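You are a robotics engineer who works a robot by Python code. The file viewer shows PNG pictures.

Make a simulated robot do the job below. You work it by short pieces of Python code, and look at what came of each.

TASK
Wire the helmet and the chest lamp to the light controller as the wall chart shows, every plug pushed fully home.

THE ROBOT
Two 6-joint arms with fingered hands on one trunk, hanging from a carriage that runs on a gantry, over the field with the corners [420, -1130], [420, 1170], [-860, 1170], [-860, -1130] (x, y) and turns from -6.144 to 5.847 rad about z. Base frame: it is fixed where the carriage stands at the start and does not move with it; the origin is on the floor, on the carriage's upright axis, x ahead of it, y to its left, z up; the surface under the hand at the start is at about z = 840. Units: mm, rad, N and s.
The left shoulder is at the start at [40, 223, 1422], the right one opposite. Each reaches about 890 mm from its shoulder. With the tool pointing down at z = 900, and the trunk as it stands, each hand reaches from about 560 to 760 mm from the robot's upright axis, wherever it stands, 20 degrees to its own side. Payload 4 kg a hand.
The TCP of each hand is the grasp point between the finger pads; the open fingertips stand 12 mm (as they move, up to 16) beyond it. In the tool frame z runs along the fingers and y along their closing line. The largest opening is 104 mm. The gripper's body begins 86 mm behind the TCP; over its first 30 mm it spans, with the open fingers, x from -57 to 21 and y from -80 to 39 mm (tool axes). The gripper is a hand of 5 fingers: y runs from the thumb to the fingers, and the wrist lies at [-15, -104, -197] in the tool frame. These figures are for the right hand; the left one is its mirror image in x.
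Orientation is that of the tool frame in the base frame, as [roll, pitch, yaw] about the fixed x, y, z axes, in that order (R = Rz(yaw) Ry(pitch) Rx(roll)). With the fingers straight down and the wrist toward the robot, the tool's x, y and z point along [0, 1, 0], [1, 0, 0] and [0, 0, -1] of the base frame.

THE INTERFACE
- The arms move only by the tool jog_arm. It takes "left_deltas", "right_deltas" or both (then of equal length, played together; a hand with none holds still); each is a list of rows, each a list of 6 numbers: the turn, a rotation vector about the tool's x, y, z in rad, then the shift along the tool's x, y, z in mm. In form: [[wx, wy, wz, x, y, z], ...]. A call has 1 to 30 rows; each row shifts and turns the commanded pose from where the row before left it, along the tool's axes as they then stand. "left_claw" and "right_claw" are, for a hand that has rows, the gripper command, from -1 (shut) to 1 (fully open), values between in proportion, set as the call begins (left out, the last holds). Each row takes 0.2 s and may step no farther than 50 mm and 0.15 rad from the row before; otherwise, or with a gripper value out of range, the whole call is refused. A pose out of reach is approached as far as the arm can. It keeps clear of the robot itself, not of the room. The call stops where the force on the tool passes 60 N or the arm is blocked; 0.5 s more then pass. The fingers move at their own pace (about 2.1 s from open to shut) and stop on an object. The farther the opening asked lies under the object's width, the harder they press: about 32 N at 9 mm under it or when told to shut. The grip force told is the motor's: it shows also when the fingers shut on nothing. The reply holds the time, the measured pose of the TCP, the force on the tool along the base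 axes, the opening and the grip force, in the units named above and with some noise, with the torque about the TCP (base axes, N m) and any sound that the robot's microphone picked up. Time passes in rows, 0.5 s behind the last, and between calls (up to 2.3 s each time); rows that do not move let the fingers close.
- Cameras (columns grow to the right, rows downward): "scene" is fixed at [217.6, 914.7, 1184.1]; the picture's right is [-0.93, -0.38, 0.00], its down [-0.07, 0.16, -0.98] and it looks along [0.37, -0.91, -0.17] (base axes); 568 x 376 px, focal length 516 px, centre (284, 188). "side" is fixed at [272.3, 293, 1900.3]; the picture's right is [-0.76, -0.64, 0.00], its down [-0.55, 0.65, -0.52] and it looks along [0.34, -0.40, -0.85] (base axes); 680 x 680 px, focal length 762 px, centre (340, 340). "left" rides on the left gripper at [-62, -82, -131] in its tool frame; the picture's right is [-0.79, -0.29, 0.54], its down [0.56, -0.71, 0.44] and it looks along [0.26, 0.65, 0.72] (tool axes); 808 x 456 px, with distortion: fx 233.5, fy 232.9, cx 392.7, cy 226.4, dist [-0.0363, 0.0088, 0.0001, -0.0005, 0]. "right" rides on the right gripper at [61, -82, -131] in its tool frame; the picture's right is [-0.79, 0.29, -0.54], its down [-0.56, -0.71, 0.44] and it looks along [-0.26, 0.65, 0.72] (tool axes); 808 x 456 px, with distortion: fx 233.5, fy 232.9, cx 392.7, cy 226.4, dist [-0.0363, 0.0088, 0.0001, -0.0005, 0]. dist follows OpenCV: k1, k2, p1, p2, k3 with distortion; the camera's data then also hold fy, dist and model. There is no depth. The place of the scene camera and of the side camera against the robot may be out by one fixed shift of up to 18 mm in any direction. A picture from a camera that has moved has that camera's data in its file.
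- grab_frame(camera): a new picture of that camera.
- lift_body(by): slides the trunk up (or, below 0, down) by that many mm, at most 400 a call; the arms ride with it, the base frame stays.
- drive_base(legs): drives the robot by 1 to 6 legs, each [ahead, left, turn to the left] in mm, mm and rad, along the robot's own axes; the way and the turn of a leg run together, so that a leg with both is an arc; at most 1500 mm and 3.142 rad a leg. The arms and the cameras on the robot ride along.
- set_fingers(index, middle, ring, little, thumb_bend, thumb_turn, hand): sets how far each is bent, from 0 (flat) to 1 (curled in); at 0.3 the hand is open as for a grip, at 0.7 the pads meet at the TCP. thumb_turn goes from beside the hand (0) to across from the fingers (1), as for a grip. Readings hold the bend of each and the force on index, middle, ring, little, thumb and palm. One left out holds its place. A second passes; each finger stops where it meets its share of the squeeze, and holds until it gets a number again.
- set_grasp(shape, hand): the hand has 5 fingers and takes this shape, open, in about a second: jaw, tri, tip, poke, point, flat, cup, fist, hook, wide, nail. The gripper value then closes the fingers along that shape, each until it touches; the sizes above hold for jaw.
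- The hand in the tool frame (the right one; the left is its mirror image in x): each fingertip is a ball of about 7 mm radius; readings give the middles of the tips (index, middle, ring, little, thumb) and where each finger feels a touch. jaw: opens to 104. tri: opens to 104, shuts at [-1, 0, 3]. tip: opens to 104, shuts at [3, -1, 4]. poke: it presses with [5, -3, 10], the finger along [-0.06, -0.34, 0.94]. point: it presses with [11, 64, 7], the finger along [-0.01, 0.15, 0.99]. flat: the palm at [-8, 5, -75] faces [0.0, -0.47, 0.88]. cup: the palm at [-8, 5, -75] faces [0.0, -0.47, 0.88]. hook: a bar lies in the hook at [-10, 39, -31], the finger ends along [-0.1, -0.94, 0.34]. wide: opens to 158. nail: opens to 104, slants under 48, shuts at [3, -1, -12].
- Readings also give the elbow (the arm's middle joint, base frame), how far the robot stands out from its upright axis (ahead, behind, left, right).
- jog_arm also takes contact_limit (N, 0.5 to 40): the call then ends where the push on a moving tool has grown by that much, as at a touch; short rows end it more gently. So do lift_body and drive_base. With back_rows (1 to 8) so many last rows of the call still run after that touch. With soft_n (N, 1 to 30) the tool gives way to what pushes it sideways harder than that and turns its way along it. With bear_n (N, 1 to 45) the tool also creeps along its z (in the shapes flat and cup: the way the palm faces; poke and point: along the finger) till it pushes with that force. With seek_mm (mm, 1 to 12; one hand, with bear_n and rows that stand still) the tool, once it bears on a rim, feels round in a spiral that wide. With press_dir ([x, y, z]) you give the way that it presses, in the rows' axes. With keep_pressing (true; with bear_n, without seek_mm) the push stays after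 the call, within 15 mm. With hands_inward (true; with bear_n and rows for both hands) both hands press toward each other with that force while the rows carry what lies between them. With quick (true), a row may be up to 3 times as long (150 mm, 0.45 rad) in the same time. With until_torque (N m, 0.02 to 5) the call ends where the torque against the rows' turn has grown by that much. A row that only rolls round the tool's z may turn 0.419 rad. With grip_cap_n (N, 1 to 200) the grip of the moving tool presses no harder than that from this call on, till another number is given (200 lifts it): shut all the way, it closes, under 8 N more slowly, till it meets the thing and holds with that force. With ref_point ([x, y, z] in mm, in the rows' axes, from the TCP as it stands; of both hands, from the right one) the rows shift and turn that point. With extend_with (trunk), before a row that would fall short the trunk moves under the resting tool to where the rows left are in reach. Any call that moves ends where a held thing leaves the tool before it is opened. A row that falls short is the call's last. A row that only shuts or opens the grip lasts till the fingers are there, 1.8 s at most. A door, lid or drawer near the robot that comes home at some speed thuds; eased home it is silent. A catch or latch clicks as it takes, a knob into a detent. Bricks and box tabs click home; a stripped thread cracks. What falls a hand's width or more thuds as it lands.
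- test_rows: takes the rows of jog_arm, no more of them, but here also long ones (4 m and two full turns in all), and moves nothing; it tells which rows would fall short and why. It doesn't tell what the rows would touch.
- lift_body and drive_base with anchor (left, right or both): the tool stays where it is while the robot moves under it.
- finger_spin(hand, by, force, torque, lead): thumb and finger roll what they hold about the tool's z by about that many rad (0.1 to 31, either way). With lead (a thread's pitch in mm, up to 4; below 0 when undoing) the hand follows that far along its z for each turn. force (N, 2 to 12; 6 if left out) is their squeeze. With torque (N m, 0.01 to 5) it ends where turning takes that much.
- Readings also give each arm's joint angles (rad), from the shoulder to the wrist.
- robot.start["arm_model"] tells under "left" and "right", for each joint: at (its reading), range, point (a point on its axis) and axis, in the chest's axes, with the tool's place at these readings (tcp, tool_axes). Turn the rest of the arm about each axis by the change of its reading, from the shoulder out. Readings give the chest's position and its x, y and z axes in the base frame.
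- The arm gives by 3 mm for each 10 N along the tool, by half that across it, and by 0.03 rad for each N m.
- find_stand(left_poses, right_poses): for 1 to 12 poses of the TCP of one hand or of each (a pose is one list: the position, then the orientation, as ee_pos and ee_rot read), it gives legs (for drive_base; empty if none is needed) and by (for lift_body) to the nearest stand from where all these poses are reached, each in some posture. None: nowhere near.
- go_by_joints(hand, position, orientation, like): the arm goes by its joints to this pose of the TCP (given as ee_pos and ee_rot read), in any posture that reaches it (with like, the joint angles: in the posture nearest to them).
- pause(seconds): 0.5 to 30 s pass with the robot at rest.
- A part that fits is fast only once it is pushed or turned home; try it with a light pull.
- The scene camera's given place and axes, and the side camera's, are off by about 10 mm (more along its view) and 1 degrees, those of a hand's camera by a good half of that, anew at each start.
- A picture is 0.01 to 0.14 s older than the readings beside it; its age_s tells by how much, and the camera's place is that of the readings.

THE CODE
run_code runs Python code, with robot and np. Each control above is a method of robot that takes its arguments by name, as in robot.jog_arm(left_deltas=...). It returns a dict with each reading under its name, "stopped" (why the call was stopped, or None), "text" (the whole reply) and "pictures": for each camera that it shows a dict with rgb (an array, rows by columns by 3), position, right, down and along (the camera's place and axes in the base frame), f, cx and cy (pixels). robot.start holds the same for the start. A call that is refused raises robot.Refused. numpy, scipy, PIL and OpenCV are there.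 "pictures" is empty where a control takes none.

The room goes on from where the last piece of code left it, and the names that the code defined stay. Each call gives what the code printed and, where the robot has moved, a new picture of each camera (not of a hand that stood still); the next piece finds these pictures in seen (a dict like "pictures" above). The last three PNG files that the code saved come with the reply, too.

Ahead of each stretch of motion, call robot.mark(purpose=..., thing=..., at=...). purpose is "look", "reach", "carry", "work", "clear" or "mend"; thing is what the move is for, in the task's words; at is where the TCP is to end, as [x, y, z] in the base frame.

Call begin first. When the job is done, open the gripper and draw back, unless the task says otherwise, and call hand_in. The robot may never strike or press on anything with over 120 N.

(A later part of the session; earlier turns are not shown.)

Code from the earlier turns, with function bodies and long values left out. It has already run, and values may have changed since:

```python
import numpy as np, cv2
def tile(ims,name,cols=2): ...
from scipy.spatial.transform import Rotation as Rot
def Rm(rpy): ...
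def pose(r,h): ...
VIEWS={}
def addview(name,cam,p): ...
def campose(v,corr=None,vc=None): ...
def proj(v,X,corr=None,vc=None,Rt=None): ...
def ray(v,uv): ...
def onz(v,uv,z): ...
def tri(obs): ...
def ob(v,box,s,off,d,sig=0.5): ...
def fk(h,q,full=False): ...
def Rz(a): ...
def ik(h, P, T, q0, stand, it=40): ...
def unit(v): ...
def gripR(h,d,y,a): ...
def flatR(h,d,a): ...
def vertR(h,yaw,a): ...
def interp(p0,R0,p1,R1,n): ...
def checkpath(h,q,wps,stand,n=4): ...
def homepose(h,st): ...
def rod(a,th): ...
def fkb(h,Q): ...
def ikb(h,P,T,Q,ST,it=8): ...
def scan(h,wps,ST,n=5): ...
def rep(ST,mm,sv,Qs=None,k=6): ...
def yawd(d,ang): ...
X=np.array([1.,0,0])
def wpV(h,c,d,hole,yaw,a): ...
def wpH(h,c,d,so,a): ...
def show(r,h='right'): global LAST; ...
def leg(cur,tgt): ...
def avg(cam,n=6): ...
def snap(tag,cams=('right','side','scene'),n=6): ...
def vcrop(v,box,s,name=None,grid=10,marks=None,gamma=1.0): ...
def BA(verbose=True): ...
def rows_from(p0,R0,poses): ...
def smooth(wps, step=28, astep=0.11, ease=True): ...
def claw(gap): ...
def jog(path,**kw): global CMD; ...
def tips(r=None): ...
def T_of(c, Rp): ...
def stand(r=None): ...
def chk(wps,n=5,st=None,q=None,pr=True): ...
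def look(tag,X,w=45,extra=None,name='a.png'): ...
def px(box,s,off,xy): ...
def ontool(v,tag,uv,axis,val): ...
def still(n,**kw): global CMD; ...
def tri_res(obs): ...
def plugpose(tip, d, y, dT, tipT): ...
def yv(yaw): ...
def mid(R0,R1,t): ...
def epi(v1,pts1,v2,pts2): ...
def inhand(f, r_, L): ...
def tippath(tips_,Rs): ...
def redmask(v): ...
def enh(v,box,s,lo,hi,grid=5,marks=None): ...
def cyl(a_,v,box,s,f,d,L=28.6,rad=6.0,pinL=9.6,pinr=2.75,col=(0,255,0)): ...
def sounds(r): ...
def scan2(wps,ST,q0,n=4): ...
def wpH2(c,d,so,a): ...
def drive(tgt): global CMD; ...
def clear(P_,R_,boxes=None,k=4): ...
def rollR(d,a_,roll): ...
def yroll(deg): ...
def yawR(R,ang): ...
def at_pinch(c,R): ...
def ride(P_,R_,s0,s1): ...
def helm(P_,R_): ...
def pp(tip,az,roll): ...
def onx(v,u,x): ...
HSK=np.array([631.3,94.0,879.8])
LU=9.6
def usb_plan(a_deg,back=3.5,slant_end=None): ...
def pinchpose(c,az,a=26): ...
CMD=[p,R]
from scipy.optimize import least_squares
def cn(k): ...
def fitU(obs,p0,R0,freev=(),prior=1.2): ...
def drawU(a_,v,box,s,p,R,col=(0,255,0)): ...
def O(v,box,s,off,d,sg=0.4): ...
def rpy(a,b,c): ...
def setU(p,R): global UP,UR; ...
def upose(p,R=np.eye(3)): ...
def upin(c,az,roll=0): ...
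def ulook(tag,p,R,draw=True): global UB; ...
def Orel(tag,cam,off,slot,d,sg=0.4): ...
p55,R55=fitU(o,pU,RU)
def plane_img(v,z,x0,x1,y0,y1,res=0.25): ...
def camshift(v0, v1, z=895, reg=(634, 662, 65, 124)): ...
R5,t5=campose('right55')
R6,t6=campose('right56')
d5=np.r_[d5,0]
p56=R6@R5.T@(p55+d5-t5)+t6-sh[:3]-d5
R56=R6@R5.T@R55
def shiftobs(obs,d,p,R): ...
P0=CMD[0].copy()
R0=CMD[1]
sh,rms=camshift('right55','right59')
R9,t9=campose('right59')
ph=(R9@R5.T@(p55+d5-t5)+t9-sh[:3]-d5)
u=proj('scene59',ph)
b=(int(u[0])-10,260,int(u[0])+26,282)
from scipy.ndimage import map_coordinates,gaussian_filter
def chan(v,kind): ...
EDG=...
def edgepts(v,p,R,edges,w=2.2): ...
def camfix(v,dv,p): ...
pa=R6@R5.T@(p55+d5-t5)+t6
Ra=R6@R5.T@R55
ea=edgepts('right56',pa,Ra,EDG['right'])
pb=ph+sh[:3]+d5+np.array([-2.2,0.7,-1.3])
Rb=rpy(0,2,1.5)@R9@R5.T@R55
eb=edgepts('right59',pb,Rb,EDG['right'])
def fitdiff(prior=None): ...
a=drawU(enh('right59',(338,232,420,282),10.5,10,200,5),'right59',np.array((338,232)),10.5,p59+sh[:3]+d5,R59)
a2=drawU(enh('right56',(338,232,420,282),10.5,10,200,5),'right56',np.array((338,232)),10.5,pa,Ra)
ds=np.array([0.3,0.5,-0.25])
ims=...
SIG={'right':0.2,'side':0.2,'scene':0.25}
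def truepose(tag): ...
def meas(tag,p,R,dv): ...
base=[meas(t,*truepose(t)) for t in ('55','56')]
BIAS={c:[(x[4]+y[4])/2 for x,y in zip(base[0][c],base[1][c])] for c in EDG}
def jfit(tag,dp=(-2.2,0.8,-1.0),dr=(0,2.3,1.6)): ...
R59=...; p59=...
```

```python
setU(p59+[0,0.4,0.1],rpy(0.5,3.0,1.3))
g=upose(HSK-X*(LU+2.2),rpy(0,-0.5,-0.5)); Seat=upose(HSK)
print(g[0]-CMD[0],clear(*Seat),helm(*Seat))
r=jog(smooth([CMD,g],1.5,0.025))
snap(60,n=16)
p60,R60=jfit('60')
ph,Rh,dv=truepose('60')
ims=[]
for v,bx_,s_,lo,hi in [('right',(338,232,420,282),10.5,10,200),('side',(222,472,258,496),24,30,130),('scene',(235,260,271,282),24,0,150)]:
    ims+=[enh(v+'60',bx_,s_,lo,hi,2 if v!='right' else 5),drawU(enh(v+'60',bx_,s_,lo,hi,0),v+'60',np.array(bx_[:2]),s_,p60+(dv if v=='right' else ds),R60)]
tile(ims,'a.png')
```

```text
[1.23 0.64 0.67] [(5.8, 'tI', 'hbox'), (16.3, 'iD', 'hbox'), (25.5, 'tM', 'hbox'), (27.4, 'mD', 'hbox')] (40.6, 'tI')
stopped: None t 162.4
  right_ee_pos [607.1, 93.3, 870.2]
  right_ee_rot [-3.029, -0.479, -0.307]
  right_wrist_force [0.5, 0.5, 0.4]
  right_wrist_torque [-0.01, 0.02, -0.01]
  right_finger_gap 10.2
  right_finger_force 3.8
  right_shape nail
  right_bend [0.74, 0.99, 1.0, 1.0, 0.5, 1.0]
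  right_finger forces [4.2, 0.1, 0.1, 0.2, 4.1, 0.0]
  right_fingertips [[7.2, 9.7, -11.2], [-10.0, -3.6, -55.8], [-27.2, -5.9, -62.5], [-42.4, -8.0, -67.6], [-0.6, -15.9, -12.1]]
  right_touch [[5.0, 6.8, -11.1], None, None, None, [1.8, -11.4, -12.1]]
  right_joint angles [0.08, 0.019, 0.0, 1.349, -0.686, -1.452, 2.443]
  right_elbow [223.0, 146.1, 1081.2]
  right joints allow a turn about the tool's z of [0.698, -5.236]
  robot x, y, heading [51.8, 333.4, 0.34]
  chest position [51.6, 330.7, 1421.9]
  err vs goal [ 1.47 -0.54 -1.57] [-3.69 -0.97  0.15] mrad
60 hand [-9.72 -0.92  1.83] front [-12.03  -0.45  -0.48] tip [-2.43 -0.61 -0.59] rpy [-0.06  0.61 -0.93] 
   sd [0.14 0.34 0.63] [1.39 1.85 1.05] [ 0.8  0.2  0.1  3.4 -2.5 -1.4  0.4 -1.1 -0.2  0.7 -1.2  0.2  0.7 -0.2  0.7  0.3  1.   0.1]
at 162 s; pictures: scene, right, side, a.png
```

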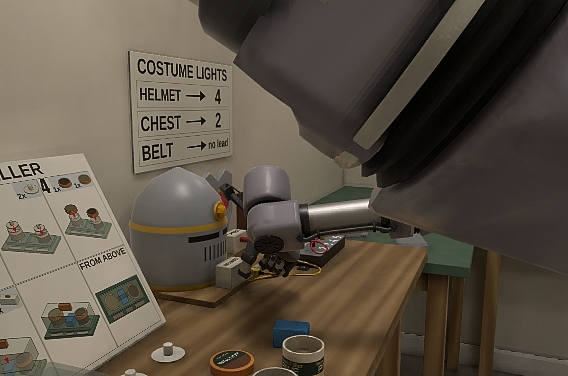

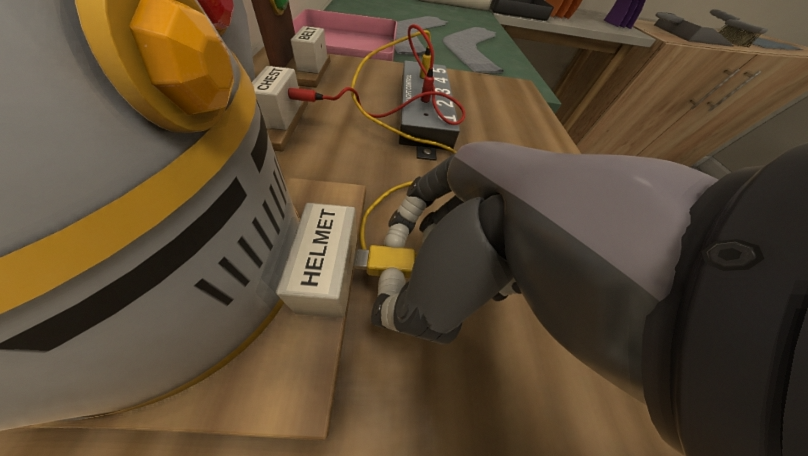

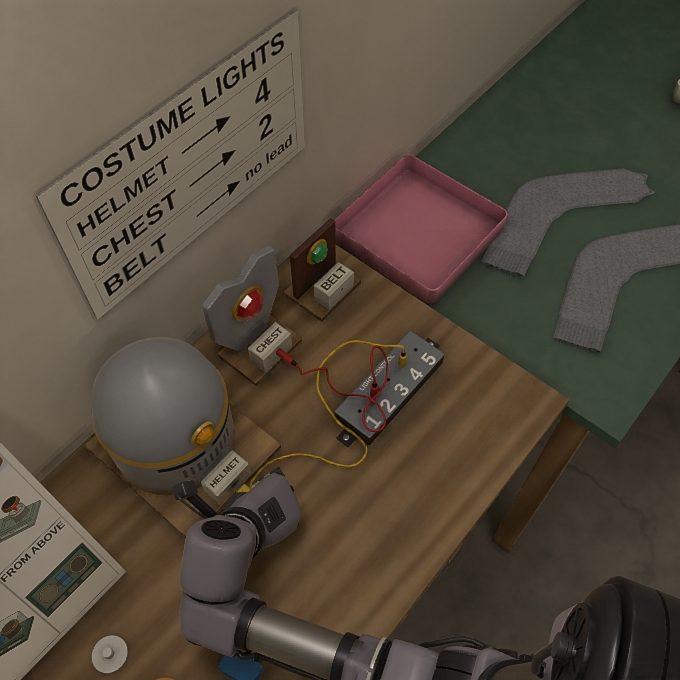

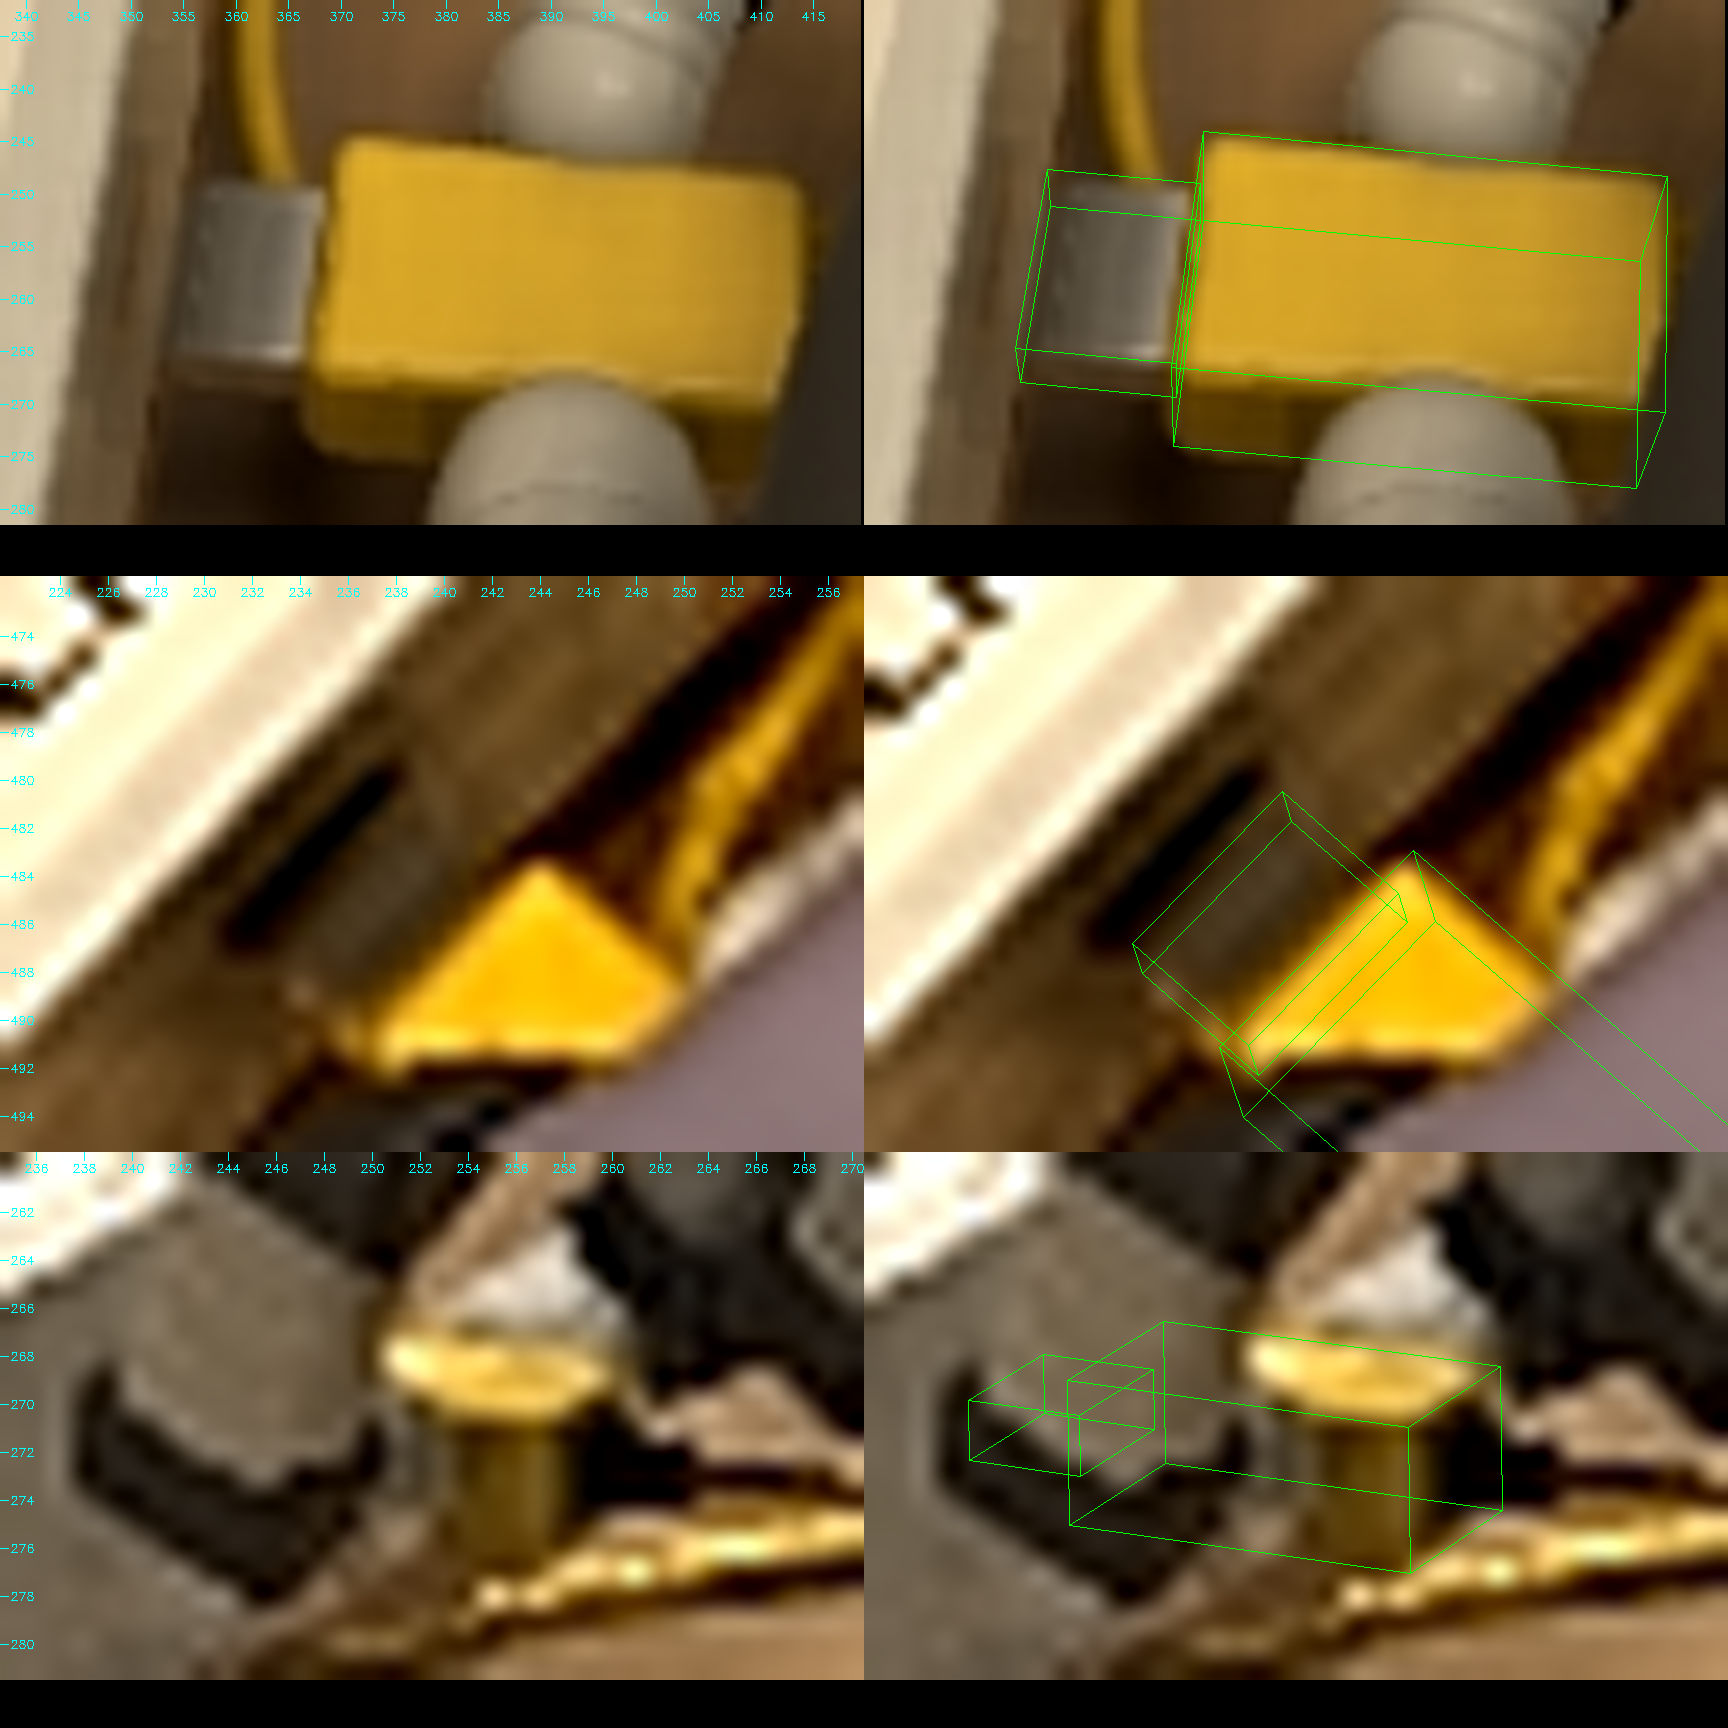

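```python
robot.mark(purpose='work',thing='USB plug of the yellow lead into the helmet socket',at=Seat[0].tolist())
P0=CMD[0].copy(); R0=CMD[1]
dl=np.array([0.4,0.1,0.35])
path=[(P0+dl,R0)]+[(P0+dl+X*0.75*k,R0) for k in range(1,13)]; path+=[path[-1]]*3
pm0=pose(LAST,'right')[0]
r=jog(path,contact_limit=5,right_claw=-1,grip_cap_n=12); print(sounds(r), pose(r,'right')[0]-pm0)
snap(61,n=10)
def show3(tag,dp=(-2.4,0.5,-2.0),dr=(0,3.5,1.0)):
    p,R=jfit(tag,dp,dr); ph,Rh,dv=truepose(tag); ims=[]
    for v,bx_,s_,lo,hi in [('right',(342,232,424,282),10.5,10,200),('side',(220,470,256,494),24,30,130),('scene',(231,260,267,282),24,0,150)]:
        ims+=[enh(v+tag,bx_,s_,lo,hi,2 if v!='right' else 5),drawU(enh(v+tag,bx_,s_,lo,hi,0),v+tag,np.array(bx_[:2]),s_,p+(dv if v=='right' else ds),R)]
    tile(ims,'a.png'); return p,R
p61,R61=show3('61')
```

```text
stopped: stopped in row 14 (right hand): the force on the tool changed by as much as was asked; the commanded pose now lies on the row's line, as far along as the tool got t 165.7
  right_ee_pos [613.3, 93.0, 869.8]
  right_ee_rot [-3.029, -0.479, -0.307]
  right_wrist_force [-3.6, -0.3, 0.4]
  right_wrist_torque [0.02, -0.03, 0.02]
  right_finger_gap 10.1
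  right_finger_force 12.0
  right_shape nail
  right_bend [0.74, 1.0, 1.0, 1.0, 0.5, 1.0]
  right_finger forces [12.0, 0.0, 0.1, 0.1, 11.4, 0.0]
  right_fingertips [[7.0, 9.4, -11.7], [-10.1, -2.5, -57.9], [-27.0, -5.1, -66.1], [-43.5, -7.0, -70.3], [-1.2, -15.1, -12.2]]
  right_touch [[4.0, 5.9, -9.4], None, None, None, [1.7, -11.5, -9.8]]
  right_joint angles [0.101, 0.024, 0.0, 1.321, -0.682, -1.445, 2.449]
  right_elbow [228.4, 148.4, 1082.1]
  right joints allow a turn about the tool's z of [0.698, -5.236]
  robot x, y, heading [51.8, 333.4, 0.34]
  chest position [51.3, 330.6, 1421.9]
  stopped in row 14 (right hand) the force on the tool changed by as much as was asked; the commanded pose now lies on the row's line, as far along as the tool got
  err vs goal [-1.73 -0.94 -2.32] [-3.69 -0.97  0.15] mrad
["stopped in row 14 (right hand): the force on the tool changed by as much as was asked; the commanded pose now lies on the row's line, as far along as the tool got"]
None [ 6.2 -0.3 -0.4]
61 hand [-3.11 -1.62  1.17] front [-7.04 -0.93 -0.92] tip [ 2.56 -1.   -1.01] rpy [-1.4   0.48 -0.39] 
   sd [0.14 0.33 0.64] [1.15 1.74 0.93] [ 1.2  0.6  0.2  2.8 -1.2 -0.6 -1.4  0.3 -0.9  0.8 -1.5  0.5  0.4 -0.9  0.6 -0.2  0.9  0.2]
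at 166 s; pictures: scene, right, side, a.png
```

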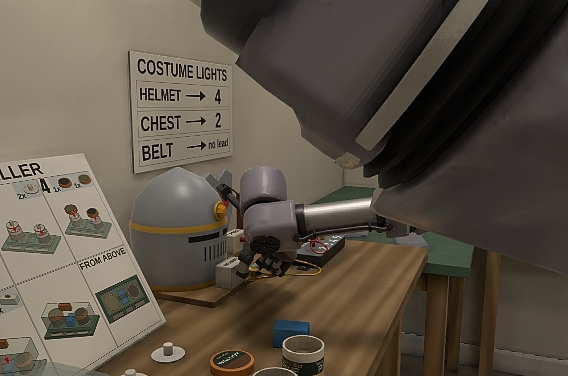

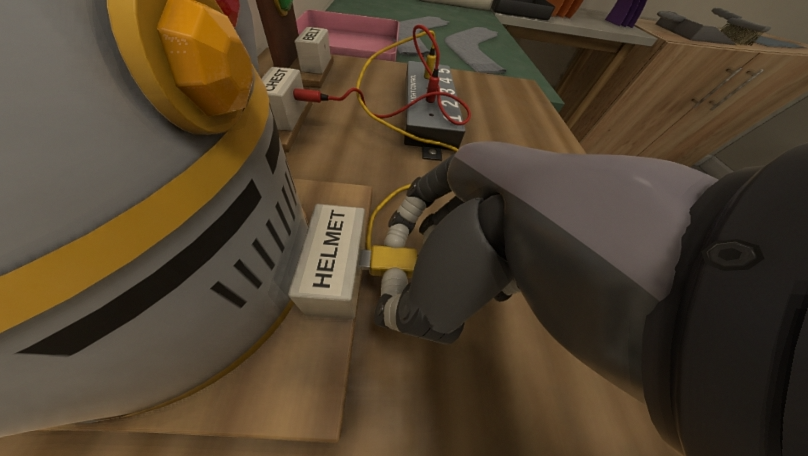

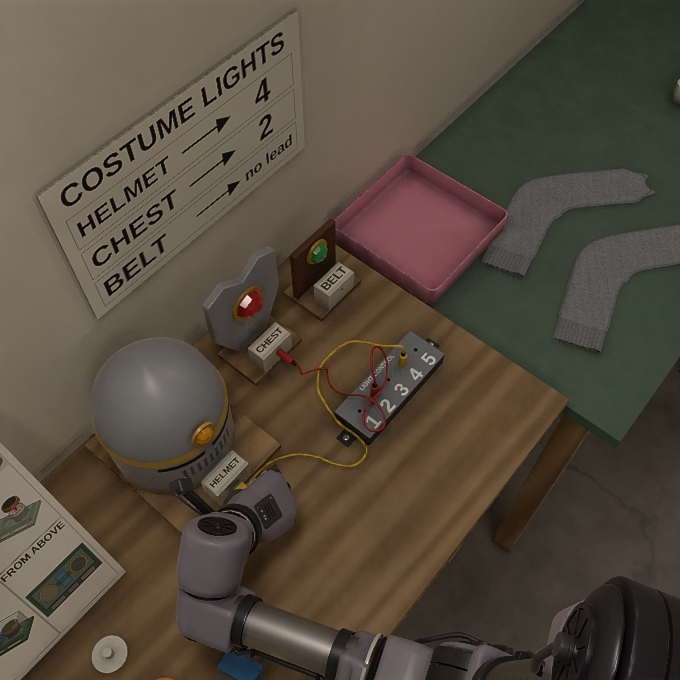

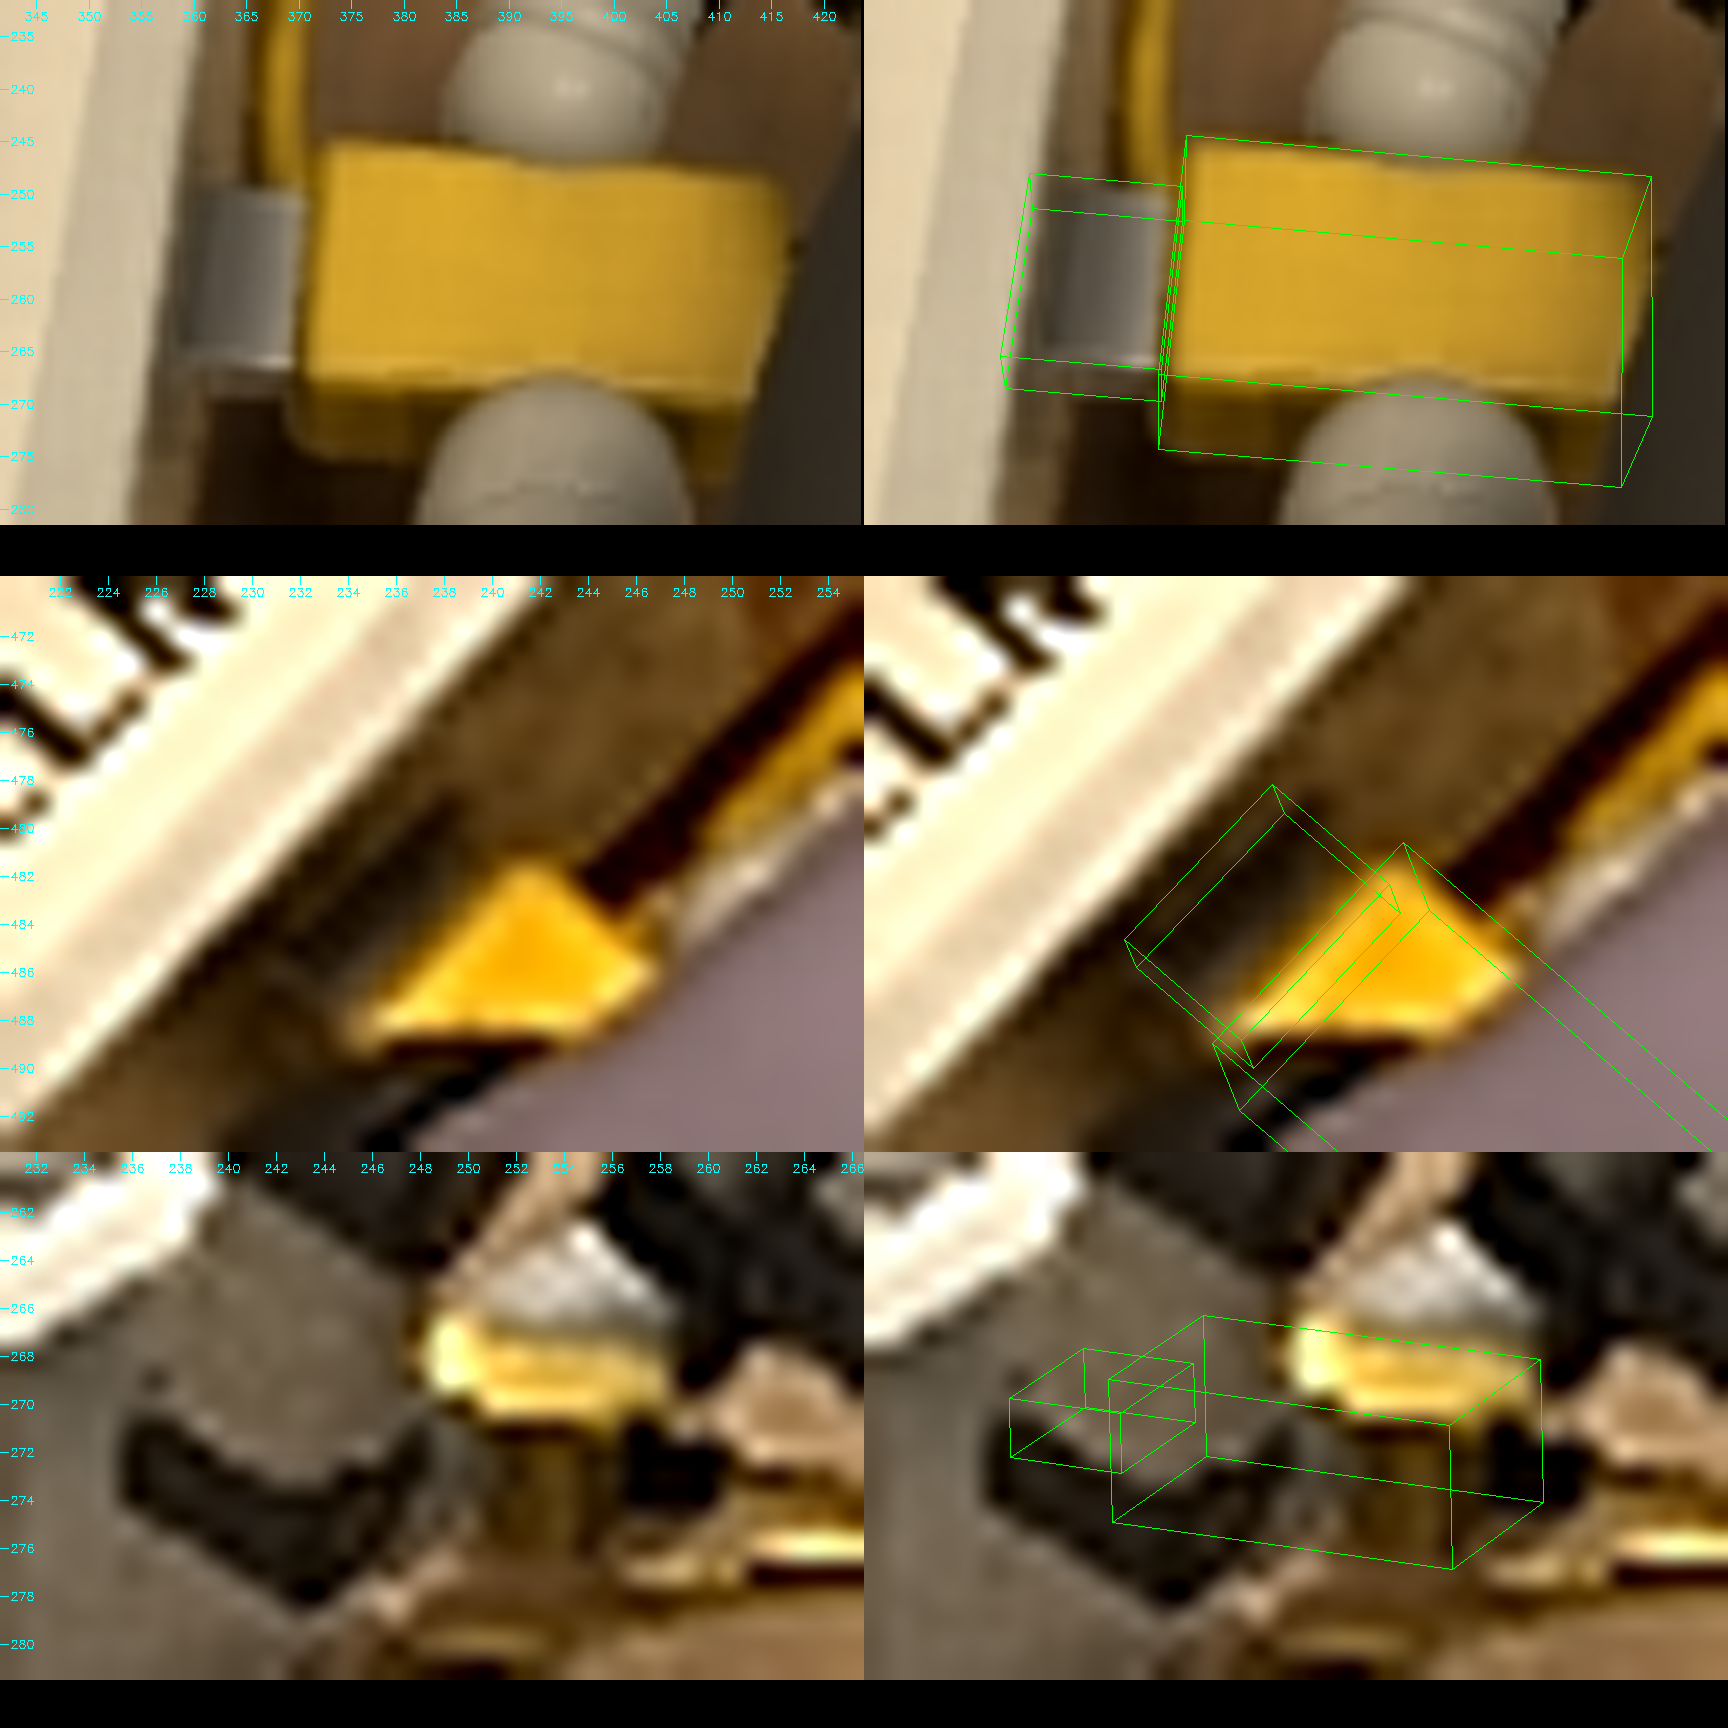

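```python
P0=CMD[0].copy(); R0=CMD[1]
path=[(P0,R0)]+[(P0+np.array([0.75,0.04,0.08])*k,R0) for k in range(1,12)]; path+=[path[-1]]*4
pm1=pose(LAST,'right')[0]
r=jog(path,contact_limit=14,right_claw=-1,grip_cap_n=15); print(sounds(r), pose(r,'right')[0]-pm1)
snap(62,n=8)
p62,R62=show3('62',(-5,0.7,-2.0),(0,3.5,1.5))
```

```text
stopped: None t 169.0
  right_ee_pos [617.8, 93.6, 869.4]
  right_ee_rot [-3.031, -0.472, -0.308]
  right_wrist_force [-11.7, 0.3, 0.4]
  right_mean force [-10.02, -0.01, 0.96]
  right_wrist_torque [0.04, -0.13, 0.03]
  right_finger_gap 9.5
  right_finger_force 14.6
  right_shape nail
  right_bend [0.74, 1.0, 1.0, 1.0, 0.5, 1.0]
  right_finger forces [15.1, 0.0, 0.0, 0.0, 15.0, 0.1]
  right_fingertips [[7.0, 9.4, -11.7], [-10.1, -2.5, -57.9], [-27.0, -5.1, -66.1], [-43.5, -7.0, -70.3], [-3.2, -15.4, -14.0]]
  right_touch [[4.1, 6.4, -9.3], None, None, None, [0.2, -9.6, -8.8]]
  right_joint angles [0.119, 0.03, 0.0, 1.3, -0.675, -1.445, 2.447]
  right_elbow [234.1, 149.2, 1083.7]
  right joints allow a turn about the tool's z of [0.698, -5.236]
  robot x, y, heading [51.7, 333.4, 0.34]
  chest position [51.5, 330.8, 1421.8]
  err vs goal [-3.75  0.16 -1.28] [ 0.42  7.21 -1.92] mrad
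[]
None [ 4.5  0.6 -0.4]
62 hand [ 0.99 -1.82  0.17] front [-4.55 -0.64 -0.32] tip [ 4.96 -0.23  0.92] rpy [-0.24 -7.45  2.46] 
   sd [0.11 0.29 0.55] [0.95 1.16 0.65] [ 0.4  0.1  0.6  1.9 -0.6 -0.3 -1.7 -0.3 -0.4  0.1 -1.3  2.6  0.2  0.   1.6  0.2  1.4  0.2]
at 169 s; pictures: scene, right, side, a.png
```

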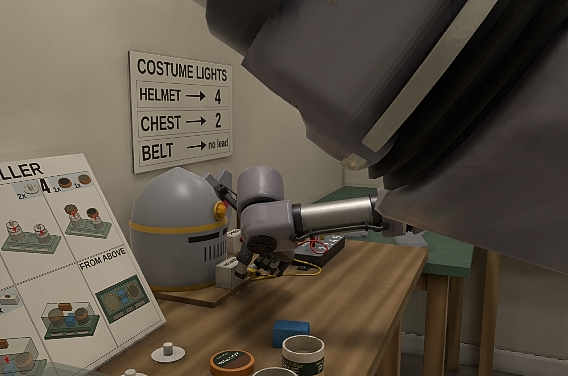

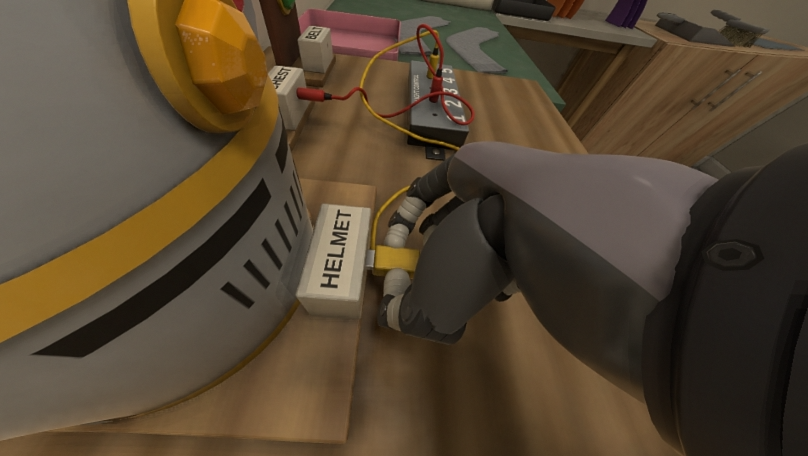

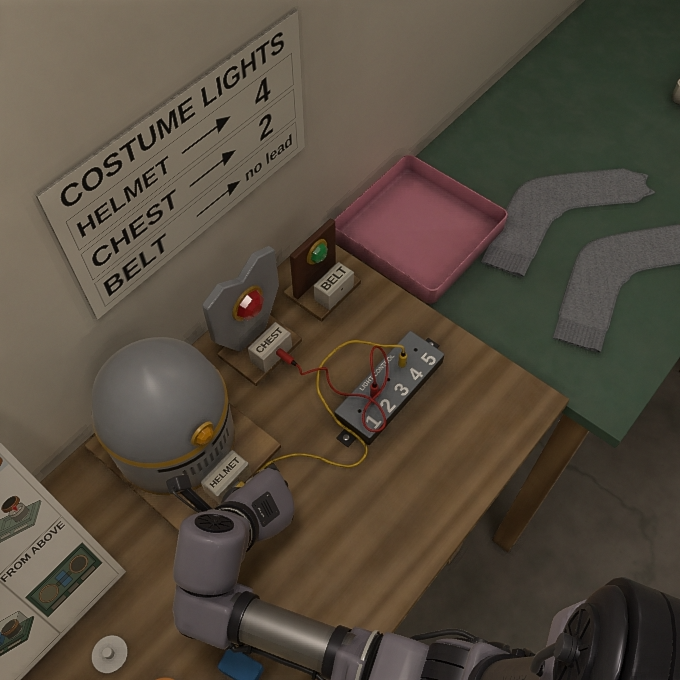

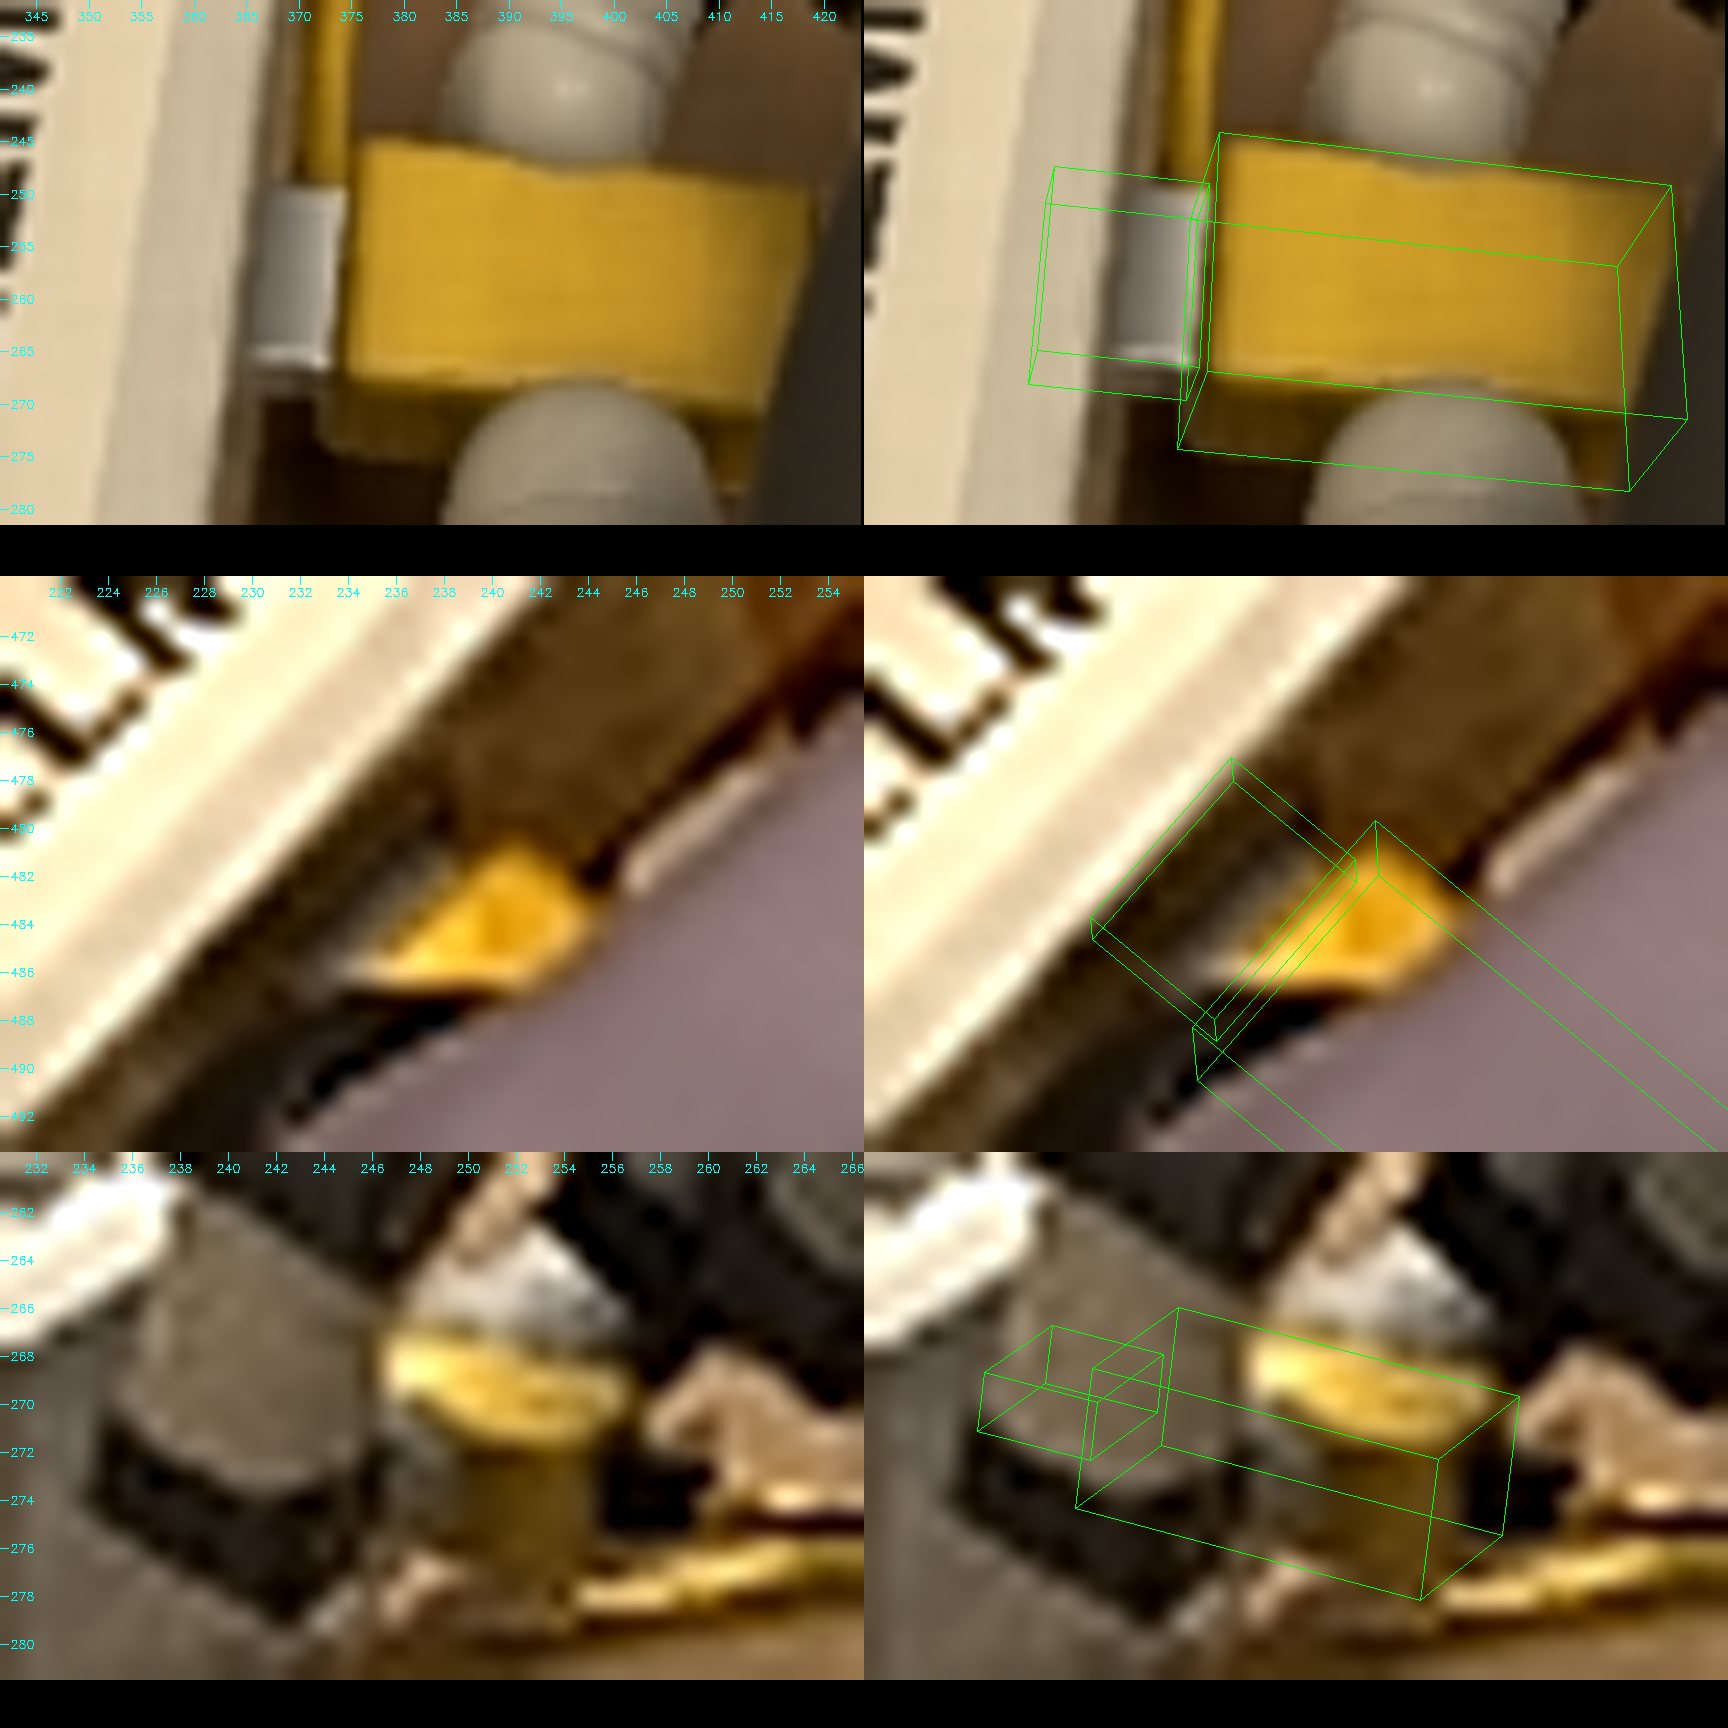

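```python
P0=CMD[0].copy(); R0=CMD[1]
dl=np.array([0.9,0.7,2.0])
path=[(P0+dl*k/3,R0) for k in (1,2,3)]+[(P0+dl+np.array([0.7,0.02,0.03])*k,R0) for k in range(1,9)]; path+=[path[-1]]*4
pm1=pose(LAST,'right')[0]
r=jog(path,contact_limit=9); print(sounds(r), pose(r,'right')[0]-pm1)
snap(63,n=8)
p63,R63=show3('63',(-6,0.9,-1.0),(0,0,2.5))
```

```text
stopped: None t 172.2
  right_ee_pos [621.4, 92.8, 869.2]
  right_ee_rot [-3.031, -0.472, -0.308]
  right_wrist_force [-10.6, -0.2, -0.7]
  right_mean force [-11.36, -0.62, -0.62]
  right_wrist_torque [-0.02, -0.09, 0.02]
  right_finger_gap 9.8
  right_finger_force 14.5
  right_shape nail
  right_bend [0.74, 1.0, 1.0, 1.0, 0.5, 1.0]
  right_finger forces [15.1, 0.0, 0.0, 0.1, 14.6, 0.0]
  right_fingertips [[7.0, 9.4, -11.7], [-10.1, -2.5, -57.9], [-27.0, -5.1, -66.1], [-43.5, -7.0, -70.3], [-3.2, -15.4, -14.0]]
  right_touch [[4.4, 5.9, -10.2], None, None, None, [0.0, -10.8, -9.2]]
  right_joint angles [0.134, 0.031, 0.0, 1.288, -0.674, -1.447, 2.443]
  right_elbow [240.0, 151.0, 1086.9]
  right joints allow a turn about the tool's z of [0.698, -5.236]
  robot x, y, heading [51.8, 333.4, 0.34]
  chest position [51.5, 330.7, 1421.8]
  heard snap
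  err vs goal [-6.65 -1.5  -3.72] [ 0.42  7.21 -1.92] mrad
['heard: snap']
None [ 3.6 -0.8 -0.2]
63 hand [ 6.11 -1.56  2.09] front [0.57 0.87 4.24] tip [10.03  1.5   5.77] rpy [ 0.57 -9.15  3.77] 
   sd [0.13 0.36 0.67] [1.16 1.28 0.74] [-3.   0.4  0.7 -2.   1.  -0.5 -1.5  0.8  0.4 -0.1  2.9 -5.1 -0.5 -3.9  0.3 -0.8  0.5  0.1]
at 172 s; pictures: scene, right, side, a.png
```

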